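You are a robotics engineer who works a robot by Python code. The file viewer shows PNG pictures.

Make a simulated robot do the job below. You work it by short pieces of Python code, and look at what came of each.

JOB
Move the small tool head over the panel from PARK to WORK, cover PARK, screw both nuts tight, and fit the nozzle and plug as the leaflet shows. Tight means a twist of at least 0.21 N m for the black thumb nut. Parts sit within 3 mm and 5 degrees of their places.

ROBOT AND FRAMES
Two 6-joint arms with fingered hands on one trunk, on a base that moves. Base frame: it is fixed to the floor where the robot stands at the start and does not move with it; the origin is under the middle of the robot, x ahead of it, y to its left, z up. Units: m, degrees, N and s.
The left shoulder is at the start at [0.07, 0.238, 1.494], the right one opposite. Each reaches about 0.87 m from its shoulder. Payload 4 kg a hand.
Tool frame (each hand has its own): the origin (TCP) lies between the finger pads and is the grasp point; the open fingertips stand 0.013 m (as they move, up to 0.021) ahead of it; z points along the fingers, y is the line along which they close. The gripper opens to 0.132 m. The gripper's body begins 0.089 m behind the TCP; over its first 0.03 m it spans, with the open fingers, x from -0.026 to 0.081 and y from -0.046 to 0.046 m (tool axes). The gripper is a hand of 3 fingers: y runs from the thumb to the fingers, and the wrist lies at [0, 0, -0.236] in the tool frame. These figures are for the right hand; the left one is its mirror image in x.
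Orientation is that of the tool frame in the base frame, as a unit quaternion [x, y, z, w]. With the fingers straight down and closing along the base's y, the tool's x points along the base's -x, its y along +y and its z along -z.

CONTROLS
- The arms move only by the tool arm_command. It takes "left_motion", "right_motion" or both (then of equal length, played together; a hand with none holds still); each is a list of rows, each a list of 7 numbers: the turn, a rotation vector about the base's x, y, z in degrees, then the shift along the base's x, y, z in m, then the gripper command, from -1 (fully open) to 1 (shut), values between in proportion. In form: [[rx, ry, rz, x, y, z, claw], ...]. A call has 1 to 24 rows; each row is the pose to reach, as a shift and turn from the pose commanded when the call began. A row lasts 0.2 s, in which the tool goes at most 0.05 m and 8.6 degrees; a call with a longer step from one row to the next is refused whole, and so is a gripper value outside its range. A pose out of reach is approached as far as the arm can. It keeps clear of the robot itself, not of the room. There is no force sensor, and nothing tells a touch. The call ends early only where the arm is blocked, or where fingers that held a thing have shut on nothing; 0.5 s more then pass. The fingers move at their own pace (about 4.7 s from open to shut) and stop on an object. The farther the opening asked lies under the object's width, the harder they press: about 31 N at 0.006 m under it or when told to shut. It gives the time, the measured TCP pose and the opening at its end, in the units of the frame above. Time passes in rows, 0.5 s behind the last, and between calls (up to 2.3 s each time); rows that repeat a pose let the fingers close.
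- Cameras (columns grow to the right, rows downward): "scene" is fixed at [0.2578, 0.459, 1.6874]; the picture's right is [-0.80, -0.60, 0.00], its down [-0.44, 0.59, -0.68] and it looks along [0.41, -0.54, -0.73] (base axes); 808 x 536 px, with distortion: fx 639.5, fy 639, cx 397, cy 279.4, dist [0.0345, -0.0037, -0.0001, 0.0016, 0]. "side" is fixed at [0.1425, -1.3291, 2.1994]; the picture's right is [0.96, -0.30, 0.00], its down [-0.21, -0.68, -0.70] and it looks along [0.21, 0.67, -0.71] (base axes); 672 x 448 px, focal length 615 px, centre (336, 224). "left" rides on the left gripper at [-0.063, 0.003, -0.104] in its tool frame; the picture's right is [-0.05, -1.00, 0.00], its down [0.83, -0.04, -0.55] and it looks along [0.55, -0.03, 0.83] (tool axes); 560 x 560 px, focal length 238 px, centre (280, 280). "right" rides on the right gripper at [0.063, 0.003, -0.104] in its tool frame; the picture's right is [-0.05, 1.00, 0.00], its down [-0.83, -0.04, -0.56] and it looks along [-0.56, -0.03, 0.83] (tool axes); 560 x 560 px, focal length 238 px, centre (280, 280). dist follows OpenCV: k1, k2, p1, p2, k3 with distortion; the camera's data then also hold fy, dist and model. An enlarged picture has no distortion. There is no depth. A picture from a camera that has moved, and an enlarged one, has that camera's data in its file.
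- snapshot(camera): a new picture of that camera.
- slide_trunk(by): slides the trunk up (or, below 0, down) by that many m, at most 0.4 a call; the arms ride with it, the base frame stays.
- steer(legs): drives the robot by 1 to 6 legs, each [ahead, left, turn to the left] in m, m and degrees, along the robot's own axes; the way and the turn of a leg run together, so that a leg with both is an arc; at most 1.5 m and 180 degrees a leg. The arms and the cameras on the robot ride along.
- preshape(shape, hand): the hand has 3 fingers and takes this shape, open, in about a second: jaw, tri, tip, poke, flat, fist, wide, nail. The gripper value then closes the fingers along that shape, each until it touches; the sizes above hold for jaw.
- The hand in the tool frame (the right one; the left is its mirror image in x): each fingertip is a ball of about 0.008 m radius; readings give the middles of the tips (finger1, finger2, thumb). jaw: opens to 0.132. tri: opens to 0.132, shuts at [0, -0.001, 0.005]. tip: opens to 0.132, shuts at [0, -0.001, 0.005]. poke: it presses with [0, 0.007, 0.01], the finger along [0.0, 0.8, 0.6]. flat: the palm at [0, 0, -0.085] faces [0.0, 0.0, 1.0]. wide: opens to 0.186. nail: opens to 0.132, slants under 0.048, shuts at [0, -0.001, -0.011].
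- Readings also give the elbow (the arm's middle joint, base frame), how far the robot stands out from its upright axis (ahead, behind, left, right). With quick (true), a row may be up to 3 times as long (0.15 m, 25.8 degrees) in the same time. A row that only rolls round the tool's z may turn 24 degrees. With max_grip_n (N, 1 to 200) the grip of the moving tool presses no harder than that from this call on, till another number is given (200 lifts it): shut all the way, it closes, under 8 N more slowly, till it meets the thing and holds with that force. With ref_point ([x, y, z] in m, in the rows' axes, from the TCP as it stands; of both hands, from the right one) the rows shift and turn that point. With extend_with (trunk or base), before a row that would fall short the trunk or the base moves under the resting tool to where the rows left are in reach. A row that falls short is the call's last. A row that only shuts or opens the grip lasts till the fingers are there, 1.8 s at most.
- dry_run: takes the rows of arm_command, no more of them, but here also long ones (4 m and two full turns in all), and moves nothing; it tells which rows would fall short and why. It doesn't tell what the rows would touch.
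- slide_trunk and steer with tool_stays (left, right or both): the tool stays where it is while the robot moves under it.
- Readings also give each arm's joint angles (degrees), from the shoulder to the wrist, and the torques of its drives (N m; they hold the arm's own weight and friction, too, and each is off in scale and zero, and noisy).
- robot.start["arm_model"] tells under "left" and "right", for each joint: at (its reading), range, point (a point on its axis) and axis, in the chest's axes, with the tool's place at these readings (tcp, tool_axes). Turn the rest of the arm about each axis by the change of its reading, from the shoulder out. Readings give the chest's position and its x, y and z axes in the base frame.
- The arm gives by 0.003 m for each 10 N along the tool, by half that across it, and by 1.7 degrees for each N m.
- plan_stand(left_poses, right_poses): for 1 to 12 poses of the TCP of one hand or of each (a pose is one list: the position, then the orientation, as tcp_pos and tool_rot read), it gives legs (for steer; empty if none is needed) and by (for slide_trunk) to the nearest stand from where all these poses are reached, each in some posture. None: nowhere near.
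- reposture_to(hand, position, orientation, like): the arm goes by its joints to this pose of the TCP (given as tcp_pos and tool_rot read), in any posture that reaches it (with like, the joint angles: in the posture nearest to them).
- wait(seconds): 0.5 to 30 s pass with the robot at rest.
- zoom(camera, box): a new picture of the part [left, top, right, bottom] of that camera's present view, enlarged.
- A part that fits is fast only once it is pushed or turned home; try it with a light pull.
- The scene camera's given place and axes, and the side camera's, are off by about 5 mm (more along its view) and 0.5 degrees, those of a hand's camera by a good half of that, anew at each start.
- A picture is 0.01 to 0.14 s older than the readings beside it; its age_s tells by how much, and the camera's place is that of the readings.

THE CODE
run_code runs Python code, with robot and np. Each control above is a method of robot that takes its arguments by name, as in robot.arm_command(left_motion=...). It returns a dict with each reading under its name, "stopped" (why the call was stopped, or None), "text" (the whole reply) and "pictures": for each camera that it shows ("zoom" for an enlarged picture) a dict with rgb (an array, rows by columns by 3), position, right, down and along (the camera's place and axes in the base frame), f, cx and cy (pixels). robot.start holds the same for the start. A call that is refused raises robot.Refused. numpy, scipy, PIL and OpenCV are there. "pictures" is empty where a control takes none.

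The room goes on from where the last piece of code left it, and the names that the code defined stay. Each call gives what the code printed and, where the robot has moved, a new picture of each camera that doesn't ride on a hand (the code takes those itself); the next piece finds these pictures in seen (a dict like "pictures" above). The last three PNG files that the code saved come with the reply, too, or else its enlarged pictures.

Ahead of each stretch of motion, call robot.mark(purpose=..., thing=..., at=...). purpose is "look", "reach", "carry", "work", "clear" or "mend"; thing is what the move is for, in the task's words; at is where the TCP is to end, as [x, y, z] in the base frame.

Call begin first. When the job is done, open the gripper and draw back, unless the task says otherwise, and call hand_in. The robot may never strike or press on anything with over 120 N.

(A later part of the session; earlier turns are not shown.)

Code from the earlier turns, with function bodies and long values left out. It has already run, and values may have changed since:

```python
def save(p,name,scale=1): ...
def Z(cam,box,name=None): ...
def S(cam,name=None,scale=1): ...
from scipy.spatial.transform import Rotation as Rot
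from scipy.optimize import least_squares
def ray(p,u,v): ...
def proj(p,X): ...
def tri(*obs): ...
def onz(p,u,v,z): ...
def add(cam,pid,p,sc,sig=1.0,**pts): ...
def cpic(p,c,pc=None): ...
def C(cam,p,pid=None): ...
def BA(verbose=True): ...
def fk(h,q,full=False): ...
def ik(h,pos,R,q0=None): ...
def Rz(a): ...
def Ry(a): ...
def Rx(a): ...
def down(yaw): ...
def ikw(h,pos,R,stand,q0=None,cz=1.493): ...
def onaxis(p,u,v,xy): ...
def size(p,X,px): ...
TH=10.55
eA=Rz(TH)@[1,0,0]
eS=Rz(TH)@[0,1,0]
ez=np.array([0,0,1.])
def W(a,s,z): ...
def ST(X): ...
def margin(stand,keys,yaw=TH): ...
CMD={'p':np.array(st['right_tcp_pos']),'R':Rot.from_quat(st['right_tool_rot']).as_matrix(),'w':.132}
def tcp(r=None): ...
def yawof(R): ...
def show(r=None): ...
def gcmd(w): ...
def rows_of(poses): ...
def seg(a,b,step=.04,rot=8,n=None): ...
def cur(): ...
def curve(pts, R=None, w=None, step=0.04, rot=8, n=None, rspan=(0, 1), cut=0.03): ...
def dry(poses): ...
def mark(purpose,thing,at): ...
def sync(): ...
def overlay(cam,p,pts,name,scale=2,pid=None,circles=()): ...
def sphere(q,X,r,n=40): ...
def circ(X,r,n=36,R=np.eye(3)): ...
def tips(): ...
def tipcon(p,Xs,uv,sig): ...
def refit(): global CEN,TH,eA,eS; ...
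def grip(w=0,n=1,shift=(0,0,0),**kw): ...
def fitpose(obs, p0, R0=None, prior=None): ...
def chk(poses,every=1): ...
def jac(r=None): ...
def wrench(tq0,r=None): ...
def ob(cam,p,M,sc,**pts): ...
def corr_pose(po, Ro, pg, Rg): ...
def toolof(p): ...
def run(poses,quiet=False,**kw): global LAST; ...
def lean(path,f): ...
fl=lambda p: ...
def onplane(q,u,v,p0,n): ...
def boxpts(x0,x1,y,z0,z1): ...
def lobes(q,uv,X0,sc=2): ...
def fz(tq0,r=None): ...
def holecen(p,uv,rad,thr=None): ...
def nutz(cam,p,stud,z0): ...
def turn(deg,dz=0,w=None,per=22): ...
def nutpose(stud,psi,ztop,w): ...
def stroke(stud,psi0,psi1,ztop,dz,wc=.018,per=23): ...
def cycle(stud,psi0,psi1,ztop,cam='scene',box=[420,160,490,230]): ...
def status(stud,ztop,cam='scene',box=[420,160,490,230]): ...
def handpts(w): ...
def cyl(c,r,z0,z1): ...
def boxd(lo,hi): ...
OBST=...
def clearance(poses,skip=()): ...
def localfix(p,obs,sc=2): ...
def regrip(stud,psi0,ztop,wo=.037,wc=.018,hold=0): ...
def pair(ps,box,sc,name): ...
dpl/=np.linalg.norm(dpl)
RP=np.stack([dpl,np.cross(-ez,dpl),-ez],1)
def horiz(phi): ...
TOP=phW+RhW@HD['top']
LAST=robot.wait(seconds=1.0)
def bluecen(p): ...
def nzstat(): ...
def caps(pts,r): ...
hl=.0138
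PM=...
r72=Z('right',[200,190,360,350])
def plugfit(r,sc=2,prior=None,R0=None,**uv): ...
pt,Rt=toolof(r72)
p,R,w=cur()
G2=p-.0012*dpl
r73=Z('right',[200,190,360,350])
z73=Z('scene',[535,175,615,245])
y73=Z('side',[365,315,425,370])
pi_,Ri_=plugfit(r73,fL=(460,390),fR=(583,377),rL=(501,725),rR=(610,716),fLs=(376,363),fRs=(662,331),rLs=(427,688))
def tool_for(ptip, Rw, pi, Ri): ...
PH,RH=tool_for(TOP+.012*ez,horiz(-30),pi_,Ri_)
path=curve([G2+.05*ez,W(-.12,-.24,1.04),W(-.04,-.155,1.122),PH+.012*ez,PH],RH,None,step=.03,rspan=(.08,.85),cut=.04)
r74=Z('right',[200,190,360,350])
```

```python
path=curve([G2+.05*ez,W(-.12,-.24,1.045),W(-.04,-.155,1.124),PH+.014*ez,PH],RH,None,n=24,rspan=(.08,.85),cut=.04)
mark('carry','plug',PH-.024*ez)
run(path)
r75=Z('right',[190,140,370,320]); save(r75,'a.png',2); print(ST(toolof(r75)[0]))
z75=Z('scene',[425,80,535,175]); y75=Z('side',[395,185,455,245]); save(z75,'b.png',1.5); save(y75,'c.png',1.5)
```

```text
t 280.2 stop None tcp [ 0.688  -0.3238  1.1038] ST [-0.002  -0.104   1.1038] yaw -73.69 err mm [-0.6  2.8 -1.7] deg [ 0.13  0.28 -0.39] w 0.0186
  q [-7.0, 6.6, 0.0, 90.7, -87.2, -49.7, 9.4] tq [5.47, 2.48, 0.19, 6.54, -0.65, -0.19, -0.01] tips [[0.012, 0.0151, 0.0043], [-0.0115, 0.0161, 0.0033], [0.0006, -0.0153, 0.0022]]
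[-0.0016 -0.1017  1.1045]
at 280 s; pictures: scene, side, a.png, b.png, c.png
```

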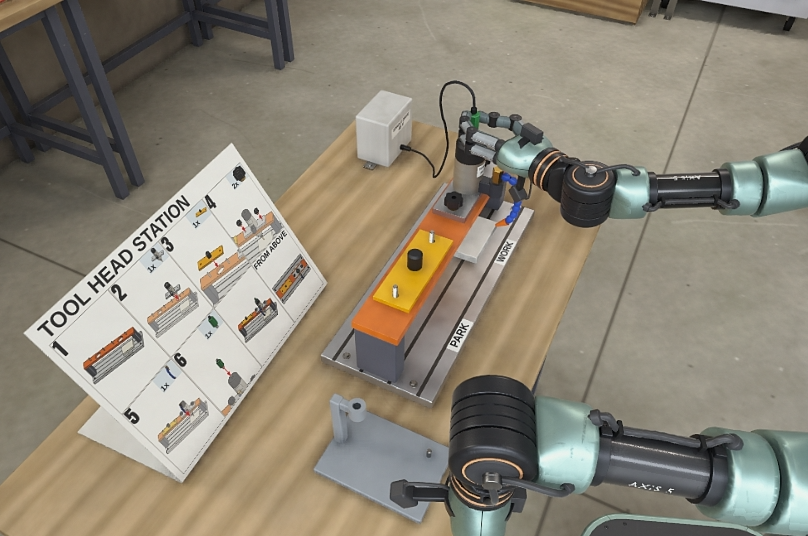

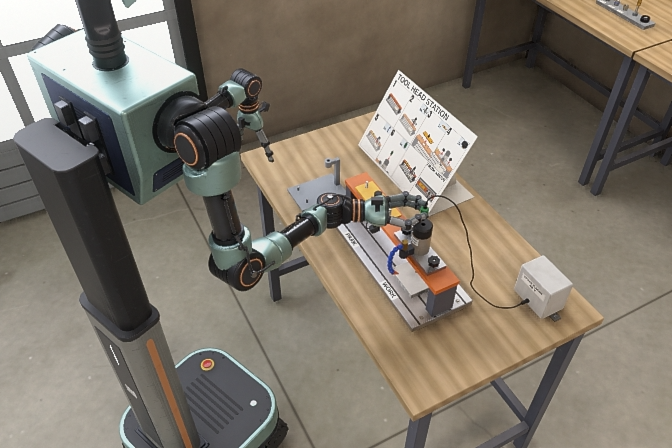

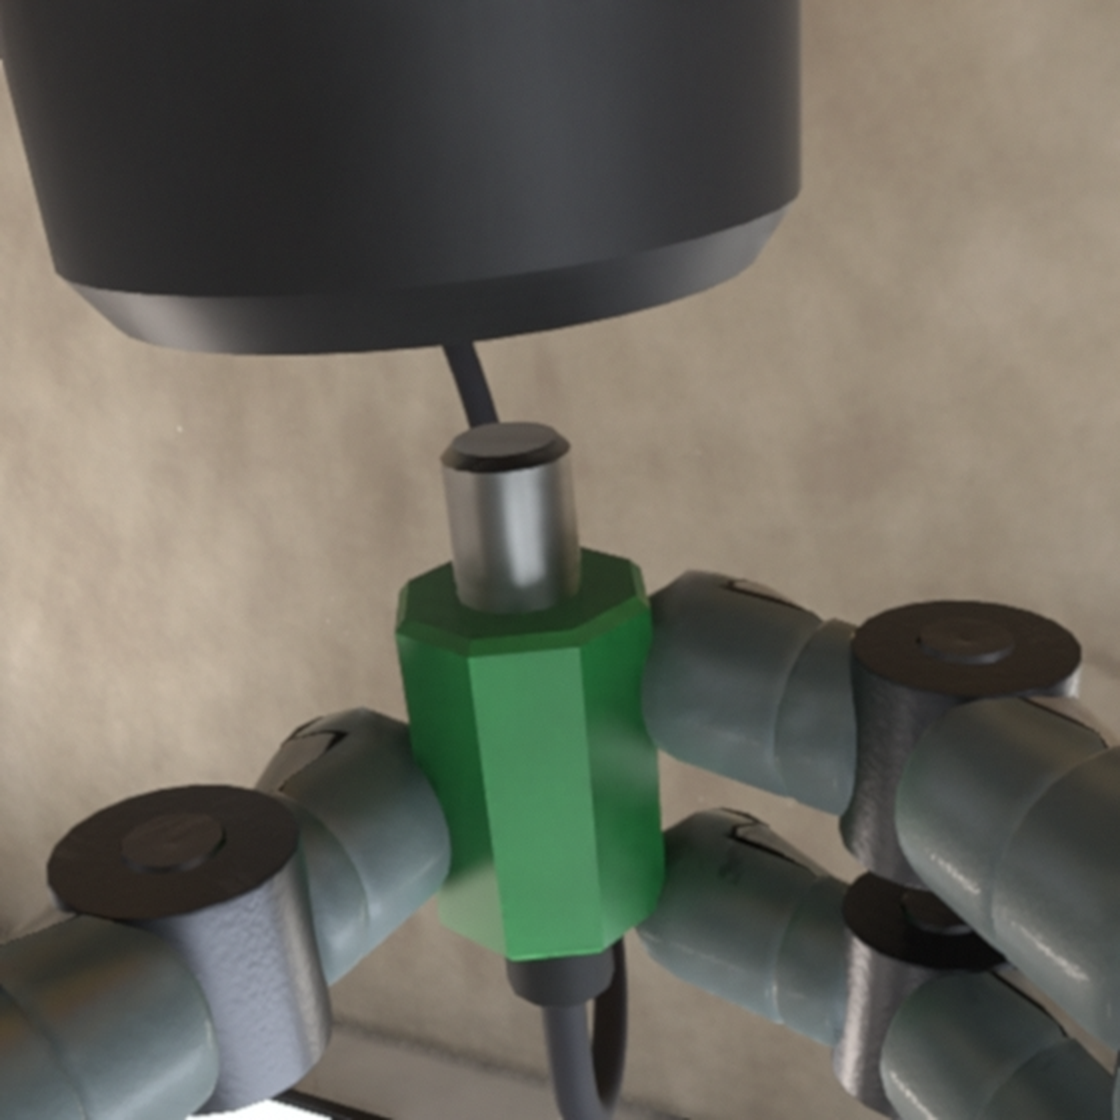

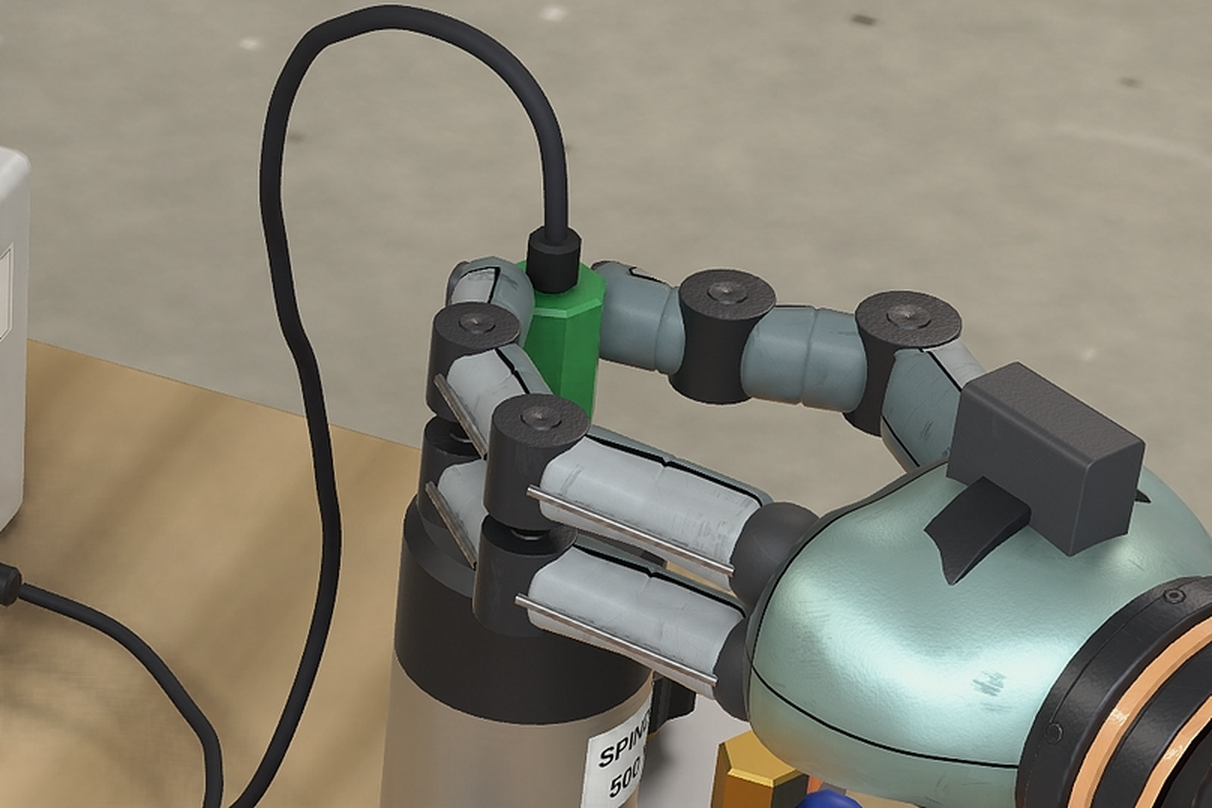

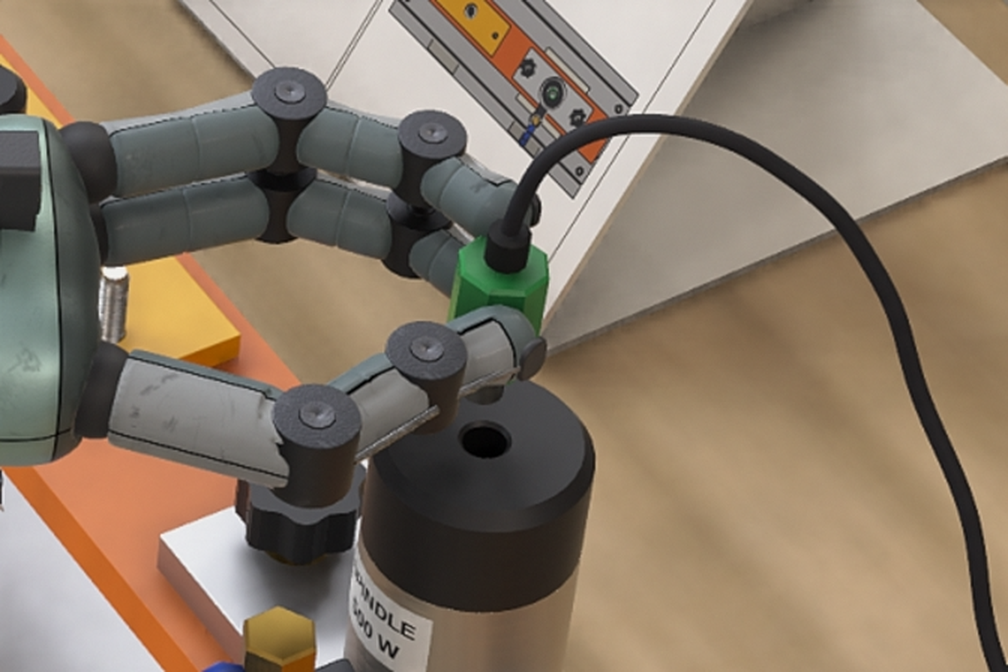

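```python
pi_,Ri_=plugfit(r75,fL=(469,657),fR=(581,646),rL=(506,954),rR=(601,948),fLs=(396,632),fRs=(650,606),rLs=(438,919),tip=(504,440))
y76=Z('side',[405,197,443,235]); z76=Z('scene',[450,100,500,170])
pt,Rt=toolof(r75)
def plugpts(pp,Rp): 
    rr=.01/np.cos(np.pi/8); return [pp+Rp@[x,rr*np.cos(a),rr*np.sin(a)] for x in(-hl,hl) for a in np.radians(np.arange(22.5,360,45))]+[pp+Rp@np.array(PM['tip']),pp+Rp@[-.025,0,0]]
X=plugpts(pt+Rt@pi_,Rt@Ri_); print('tip',ST(X[-2]),'TOP',ST(TOP))
cs=[circ(TOP,.0215),circ(TOP-.004*ez,.026),circ(TOP,.006)]
overlay('right',r75,X,'a.png',2,circles=cs); overlay('side',y76,X,'c.png',2,circles=cs); overlay('scene',z76,X,'b.png',2,circles=cs)
```

```text
fit ST [ 0.0013 -0.1045  1.0996] rot(a,s,z) [ 24.26  88.25 -23.06] rms 0.66 max 1.46
in tool [ 4.8 -1.4  3.9] [ 2.9 -0.7 -1.5]
tip [ 0.0011 -0.1041  1.0728] TOP [ 0.0008 -0.1094  1.0618]
at 280 s; pictures: a.png, c.png, b.png
```

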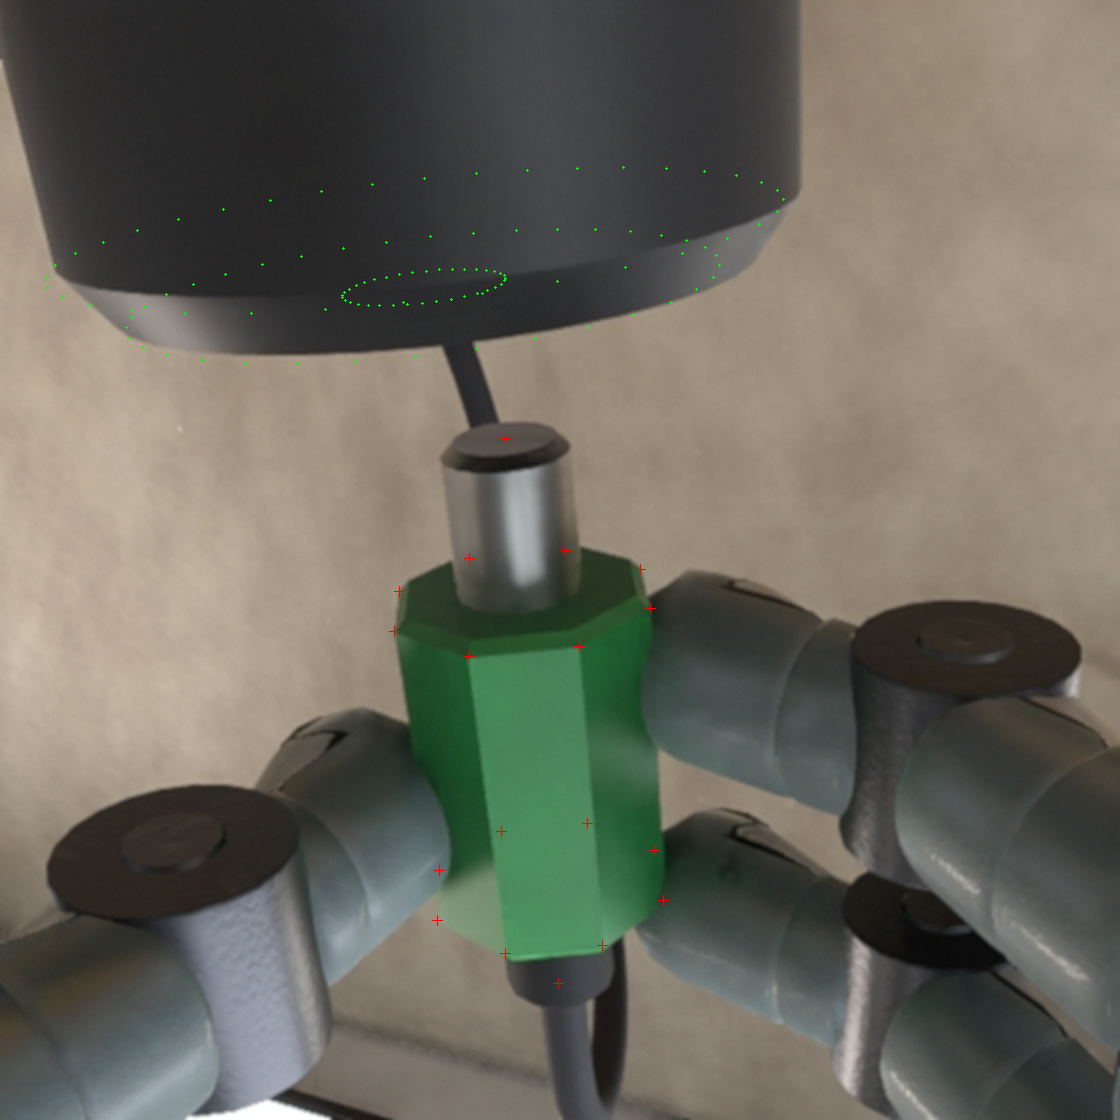

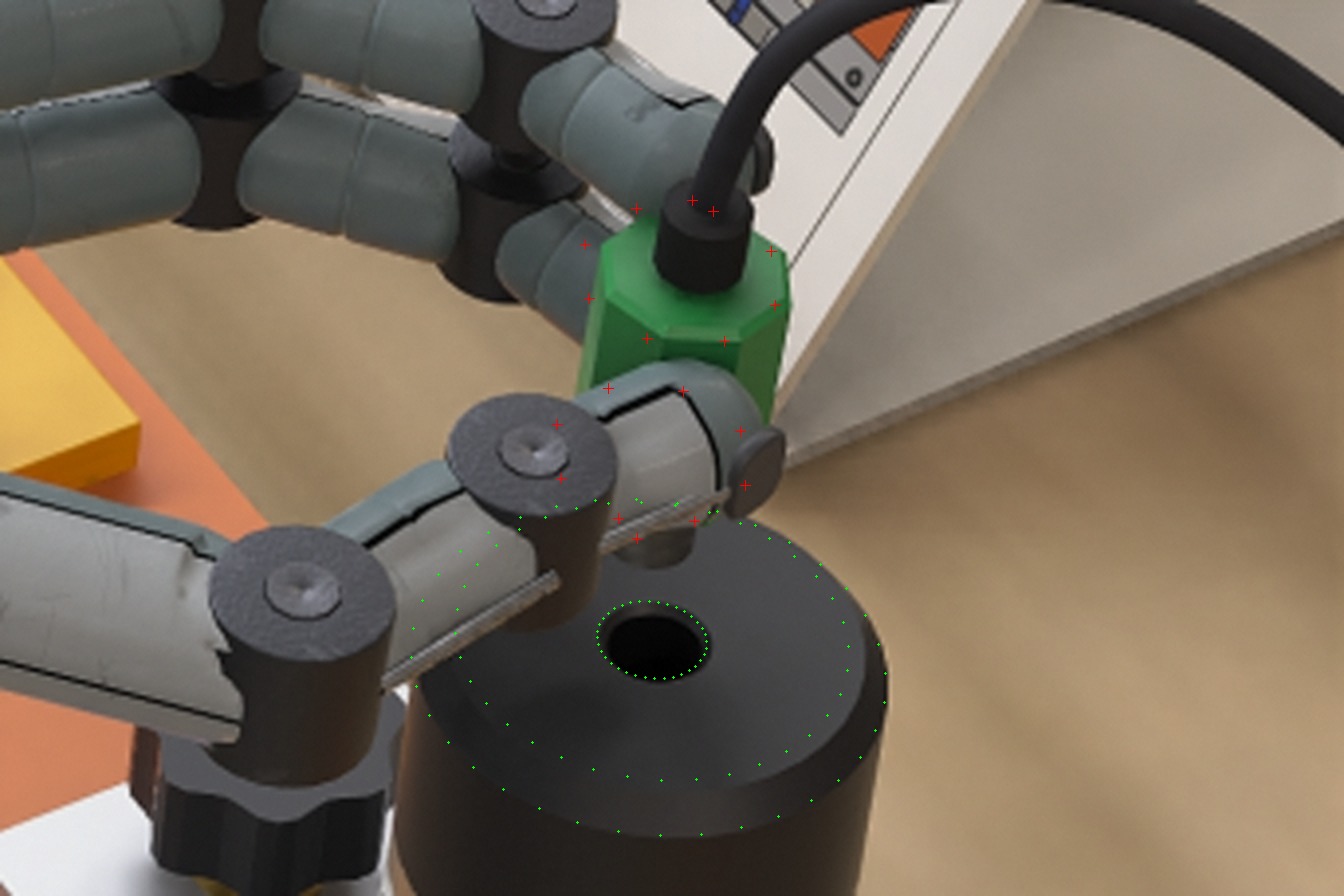

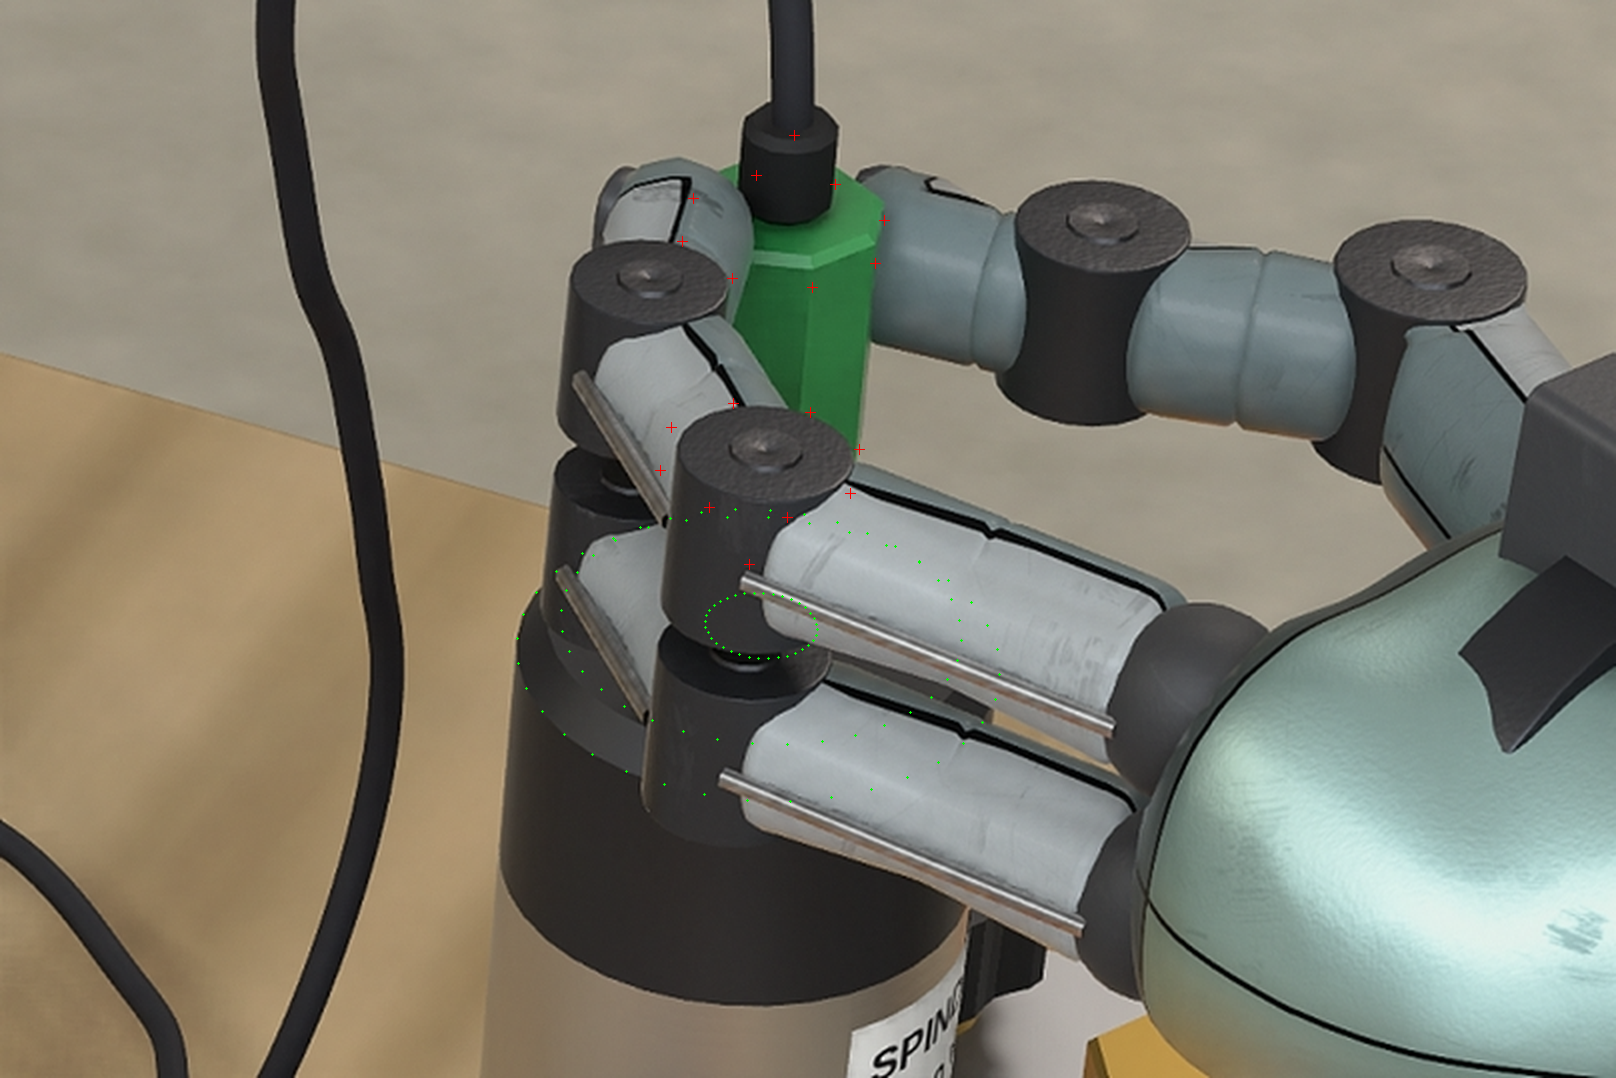

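```python
rr=.01/np.cos(np.pi/8)
for i,a in enumerate(np.radians(np.arange(22.5,360,45))): PM['t%d'%i]=(-hl,rr*np.cos(a),rr*np.sin(a)); PM['b%d'%i]=(hl,rr*np.cos(a),rr*np.sin(a))
pp0,Rp0=pt+Rt@pi_,Rt@Ri_
def near(cam,p,sc,uvs,pp,Rp,pre='t'):
    q=C(cam,p); out=[]
    for uv in uvs:
        k=min([pre+str(i) for i in range(8)],key=lambda k:np.linalg.norm(proj(q,pp+Rp@np.array(PM[k]))*sc-uv)); out.append((q,PM[k],uv[0]/sc,uv[1]/sc))
    return out
o=near('side',y76,2,[(665,339),(741,342),(606,297),(789,303)],pp0,Rp0)+near('scene',z76,2,[(809,268),(877,243),(883,203)],pp0,Rp0)+ob('side',y76,PM,2,tip=(656,541))
pp1,Rp1=fitpose(o,pp0,Rp0,prior=.5); print('tip ext',ST(pp1+Rp1@PM['tip']),'axis',Rz(-TH)@Rp1[:,0],'hand axis',Rz(-TH)@Rp0[:,0])
print('hole side',ST(onz(C('side',y76),656/2,641/2,TOP[2])))
# head axis in the hand picture from its two silhouettes
q=C('right',r75)
def f(x):
    c=TOP+x[0]*eA+x[1]*eS; out=[]
    for u,v in[(55,268),(2,62),(801,185),(801,5)]:
        o_,d=ray(q,u/2,v/2); n=np.cross(d,ez); n/=np.linalg.norm(n); out.append(abs((c-o_)@n)-.026)
    return np.array(out)*1000
s=least_squares(f,[0,0],x_scale=.001); print('head by hand cam',ST(TOP)[:2]+s.x,s.fun,'tip by hand cam',ST(pp0+Rp0@PM['tip']))
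```

```text
fit ST [ 0.0021 -0.1063  1.1007] rot(a,s,z) [ 24.05  88.1  -23.33] rms 0.76 max 1.74
tip ext [ 0.002  -0.106   1.0739] axis [-0.0044  0.0093 -1.0001] hand axis [-0.0054  0.0151 -1.    ]
hole side [ 0.0011 -0.1098  1.0618]
head by hand cam [ 0.0007 -0.1081] [-0.014   0.014  -0.0082  0.0082] tip by hand cam [ 0.0011 -0.1041  1.0728]
at 280 s; pictures: none, as the robot has not moved
```

```python
p,R,w=cur(); P2=p-.0006*eA-.0035*eS-.0085*ez
run(seg(cur(),(P2,R,w),n=3))
r77=Z('right',[180,140,380,340]); y77=Z('side',[405,197,443,235]); z77=Z('scene',[450,100,500,170])
pt,Rt=toolof(r77); X=plugpts(pt+Rt@pi_,Rt@Ri_); print('tip',ST(X[-2]),'TOP',ST(TOP))
overlay('right',r77,X,'a.png',2,circles=cs); overlay('side',y77,X,'c.png',2,circles=cs); overlay('scene',z77,X,'b.png',2,circles=cs)
```

```text
t 281.3 stop None tcp [ 0.688  -0.3291  1.0956] ST [-0.003  -0.1092  1.0956] yaw -74.67 err mm [-0.7  1.  -1.4] deg [ 0.04  0.21 -0.3 ] w 0.0186
  q [-7.0, 7.1, 0.0, 89.1, -88.2, -49.7, 11.5] tq [6.08, 2.5, 0.07, 6.19, -0.78, -0.17, 0.1] tips [[0.012, 0.0151, 0.0043], [-0.0115, 0.0161, 0.0033], [0.0006, -0.0153, 0.0022]]
tip [ 0.0002 -0.1088  1.0651] TOP [ 0.0008 -0.1094  1.0618]
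at 281 s; pictures: scene, side, a.png, c.png, b.png
```

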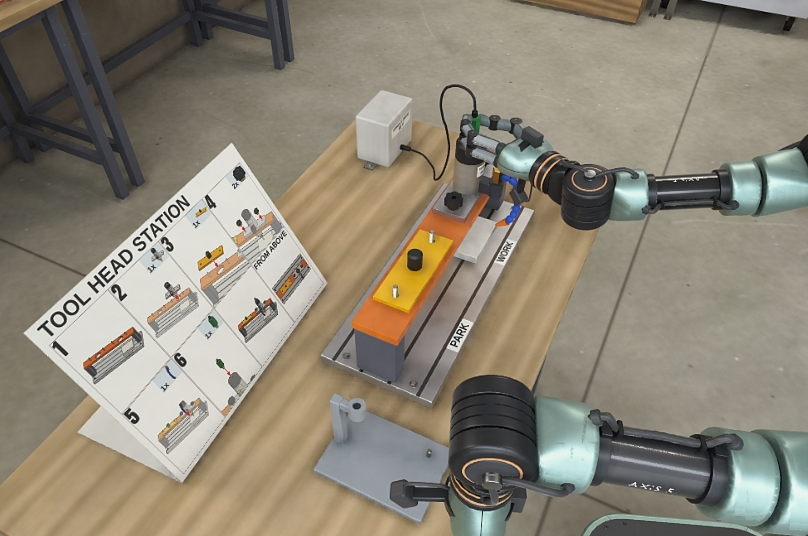

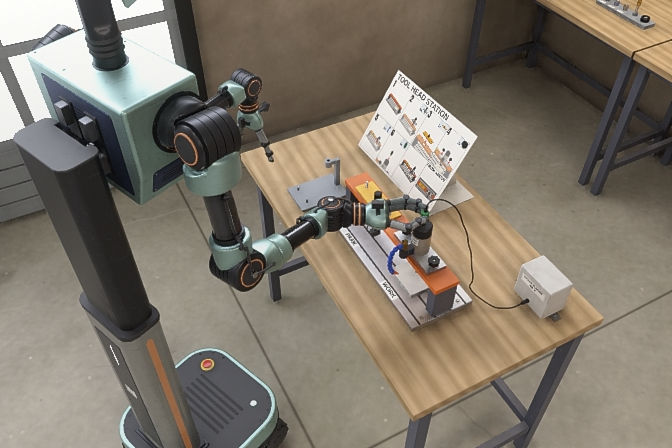

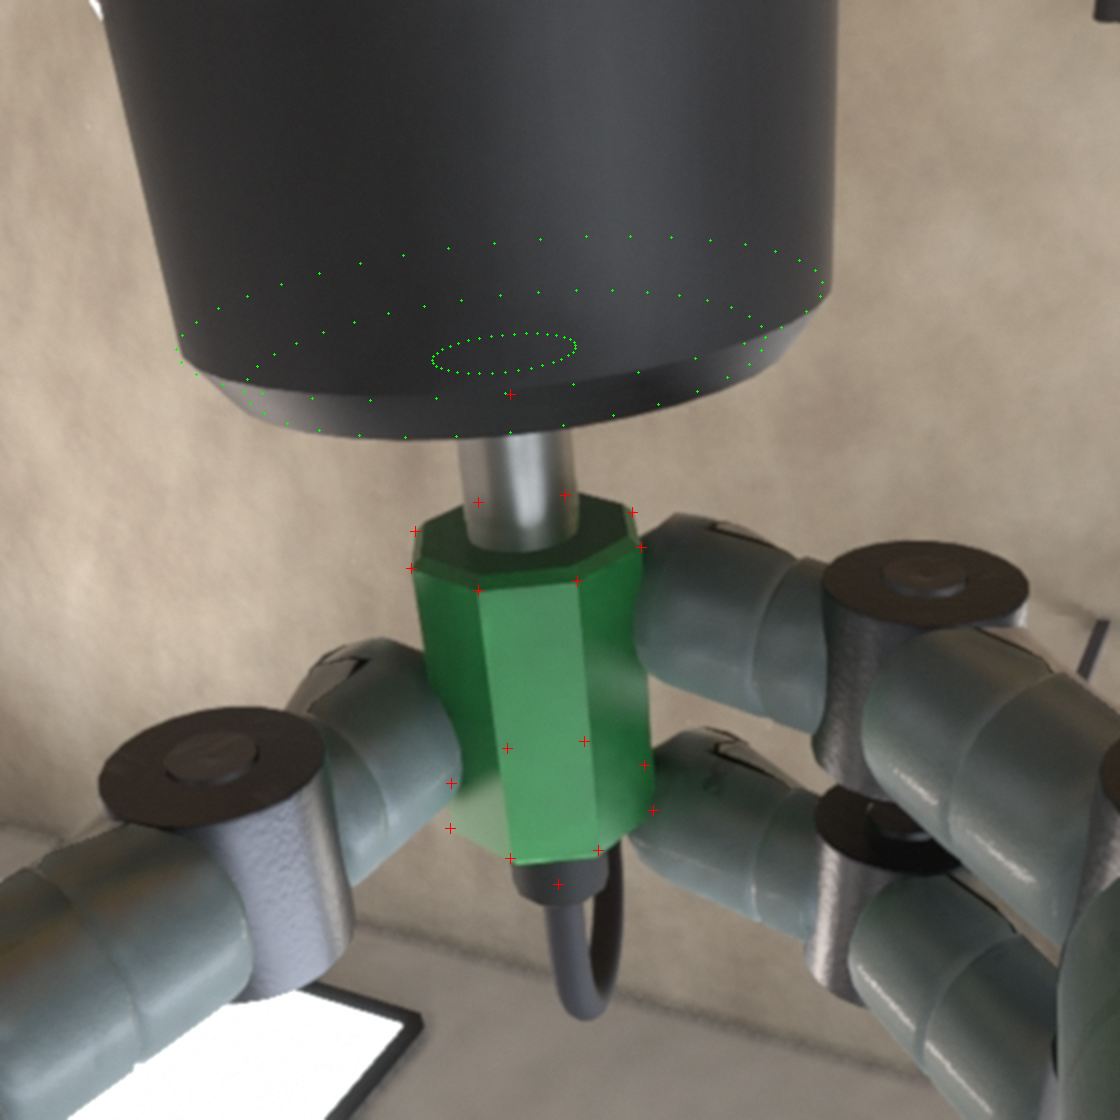

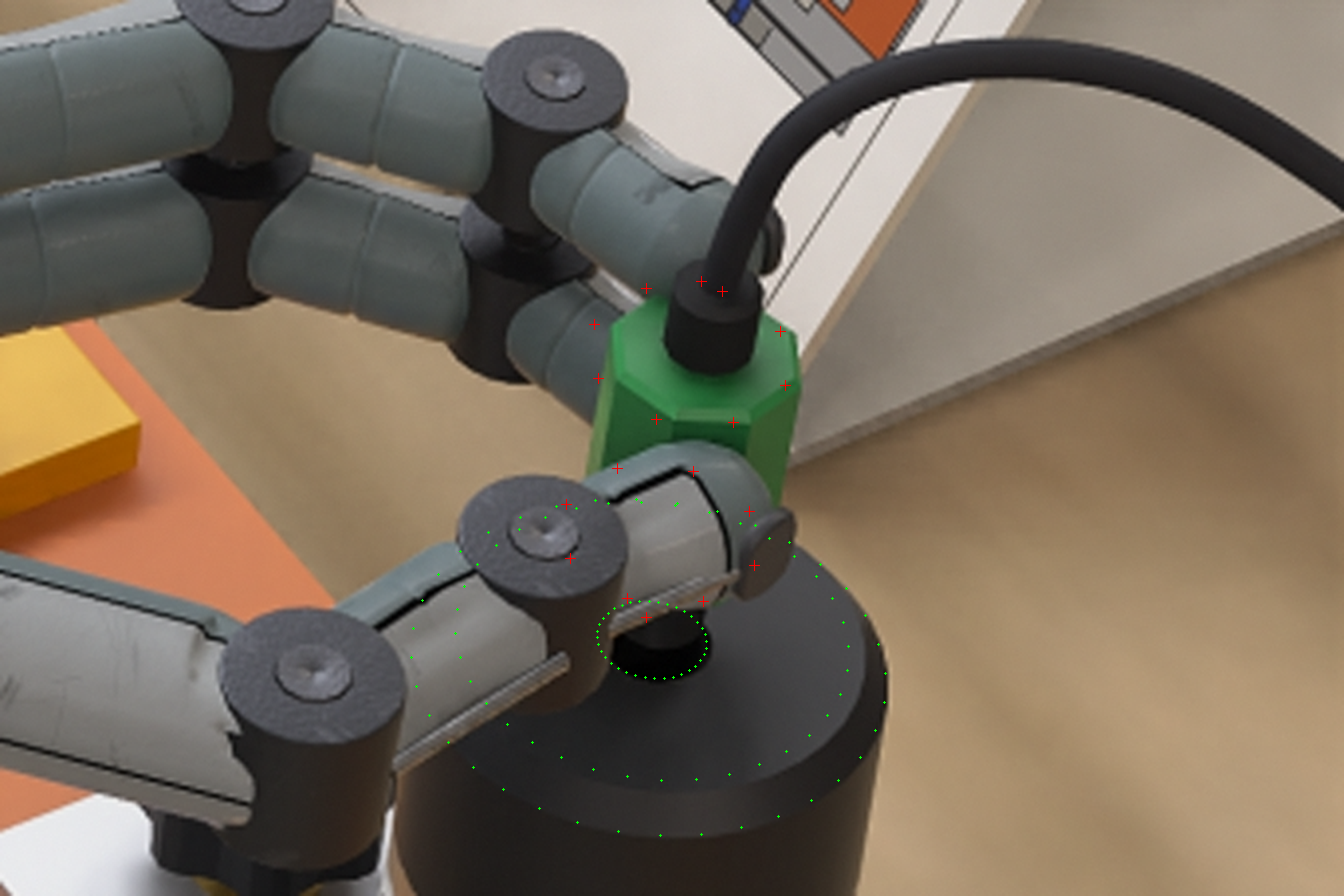

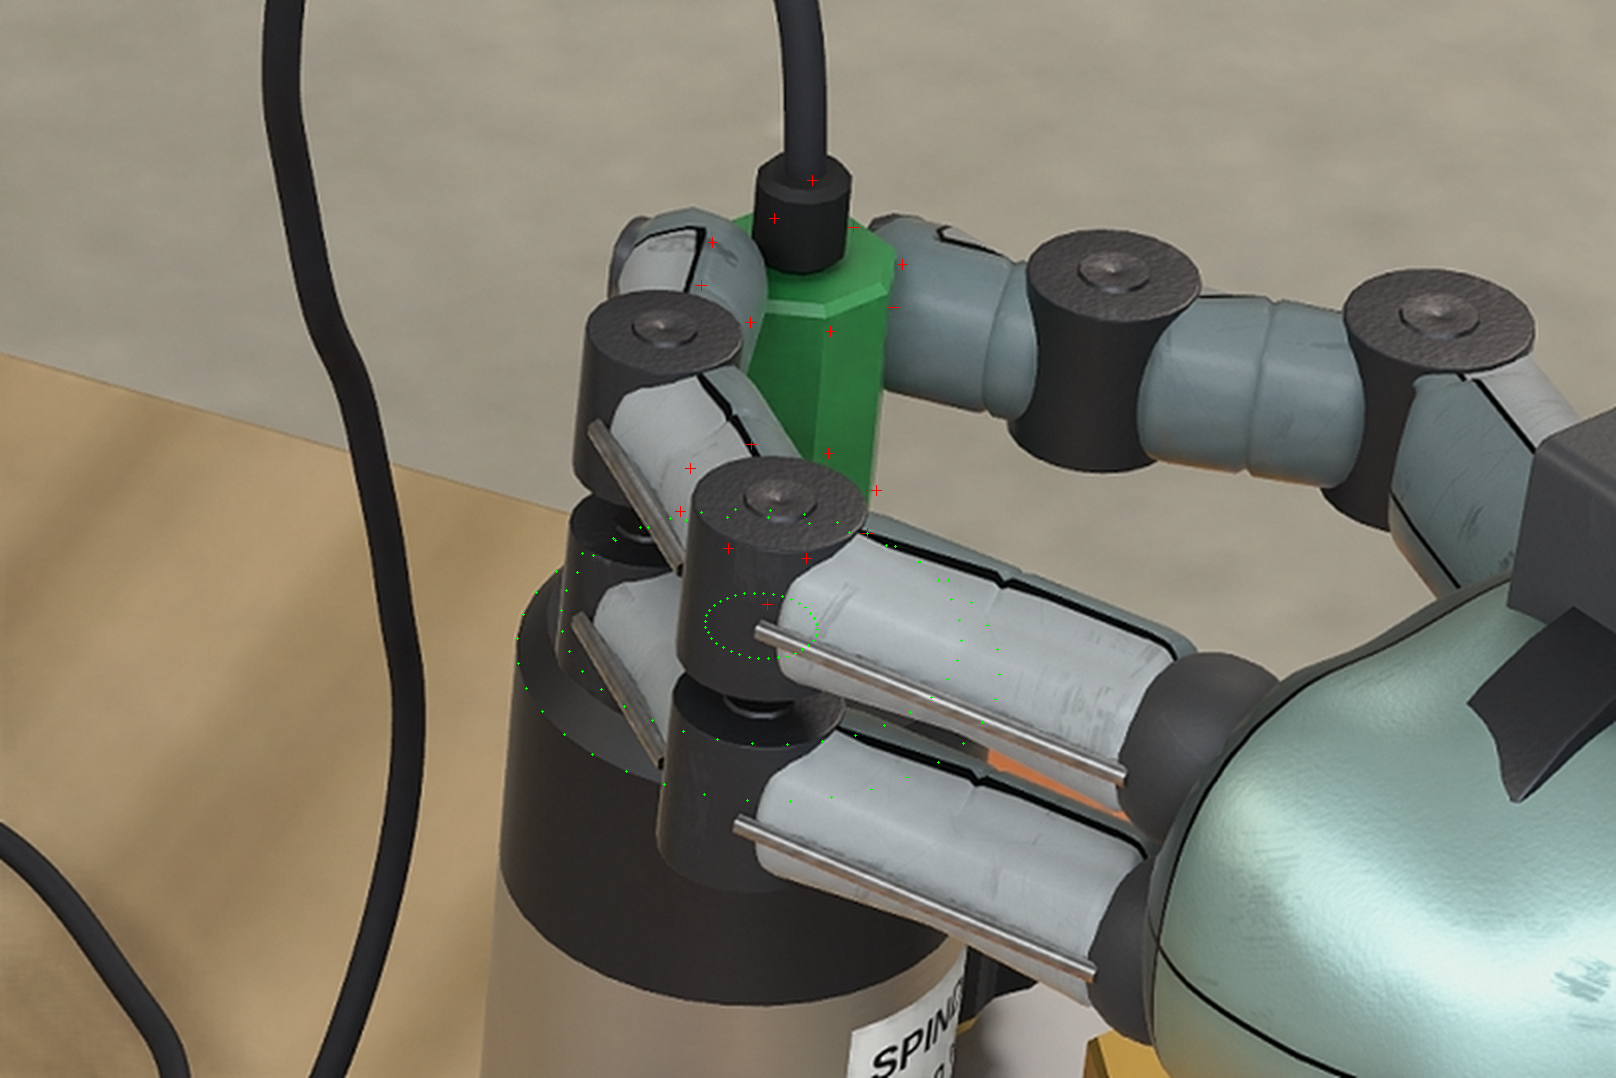

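```python
TQ0=list(LAST['right_joint torques'])
p,R,w=cur(); PP0=p-.0005*np.array([.96,-.3,0])+.0006*np.array([.3,.96,0])
def plstat():
    r=Z('right',[180,160,380,360]); y=Z('side',[405,197,443,235]); z=Z('scene',[450,100,500,170])
    pt,Rt=toolof(r); X=plugpts(pt+Rt@pi_,Rt@Ri_)
    print('cmd dz %.1f'%((CMD['p'][2]-PP0[2])*1000),'fz',fz(TQ0),'wrench',wrench(TQ0).round(1),'tip if not slid',ST(X[-2]))
    overlay('right',r,X,'a.png',2,circles=cs)
    Xh=plugpts(TOP+.015*ez,horiz(-30))
    overlay('side',y,Xh[:8],'c.png',2); overlay('scene',z,Xh[:8],'b.png',2); return r,y,z
mark('work','plug',PP0-.0155*ez)
run([(PP0-d*ez,R,w) for d in(.002,.0045,.007,.0095,.012,.014,.0155)])
r78,y78,z78=plstat()
```

```text
t 282.9 stop None tcp [ 0.6872 -0.3272  1.085 ] ST [-0.0034 -0.1072  1.085 ] yaw -91.65 err mm [-1.2  2.2  3.5] deg [-0.06 -0.42 -0.47] w 0.0193
  q [-6.1, 6.6, 0.0, 85.5, -91.6, -49.7, 15.4] tq [2.83, -0.42, 0.07, 1.75, 0.78, 0.57, 0.12] tips [[0.012, 0.0151, 0.0043], [-0.0115, 0.0161, 0.0033], [0.0006, -0.0153, 0.0022]]
cmd dz -15.5 fz -9.0 wrench [  3.    3.6 -11.8  -0.3  -0.6  -0.8] tip if not slid [ 0.0007 -0.1091  1.0542]
at 283 s; pictures: scene, side, a.png, c.png, b.png
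```

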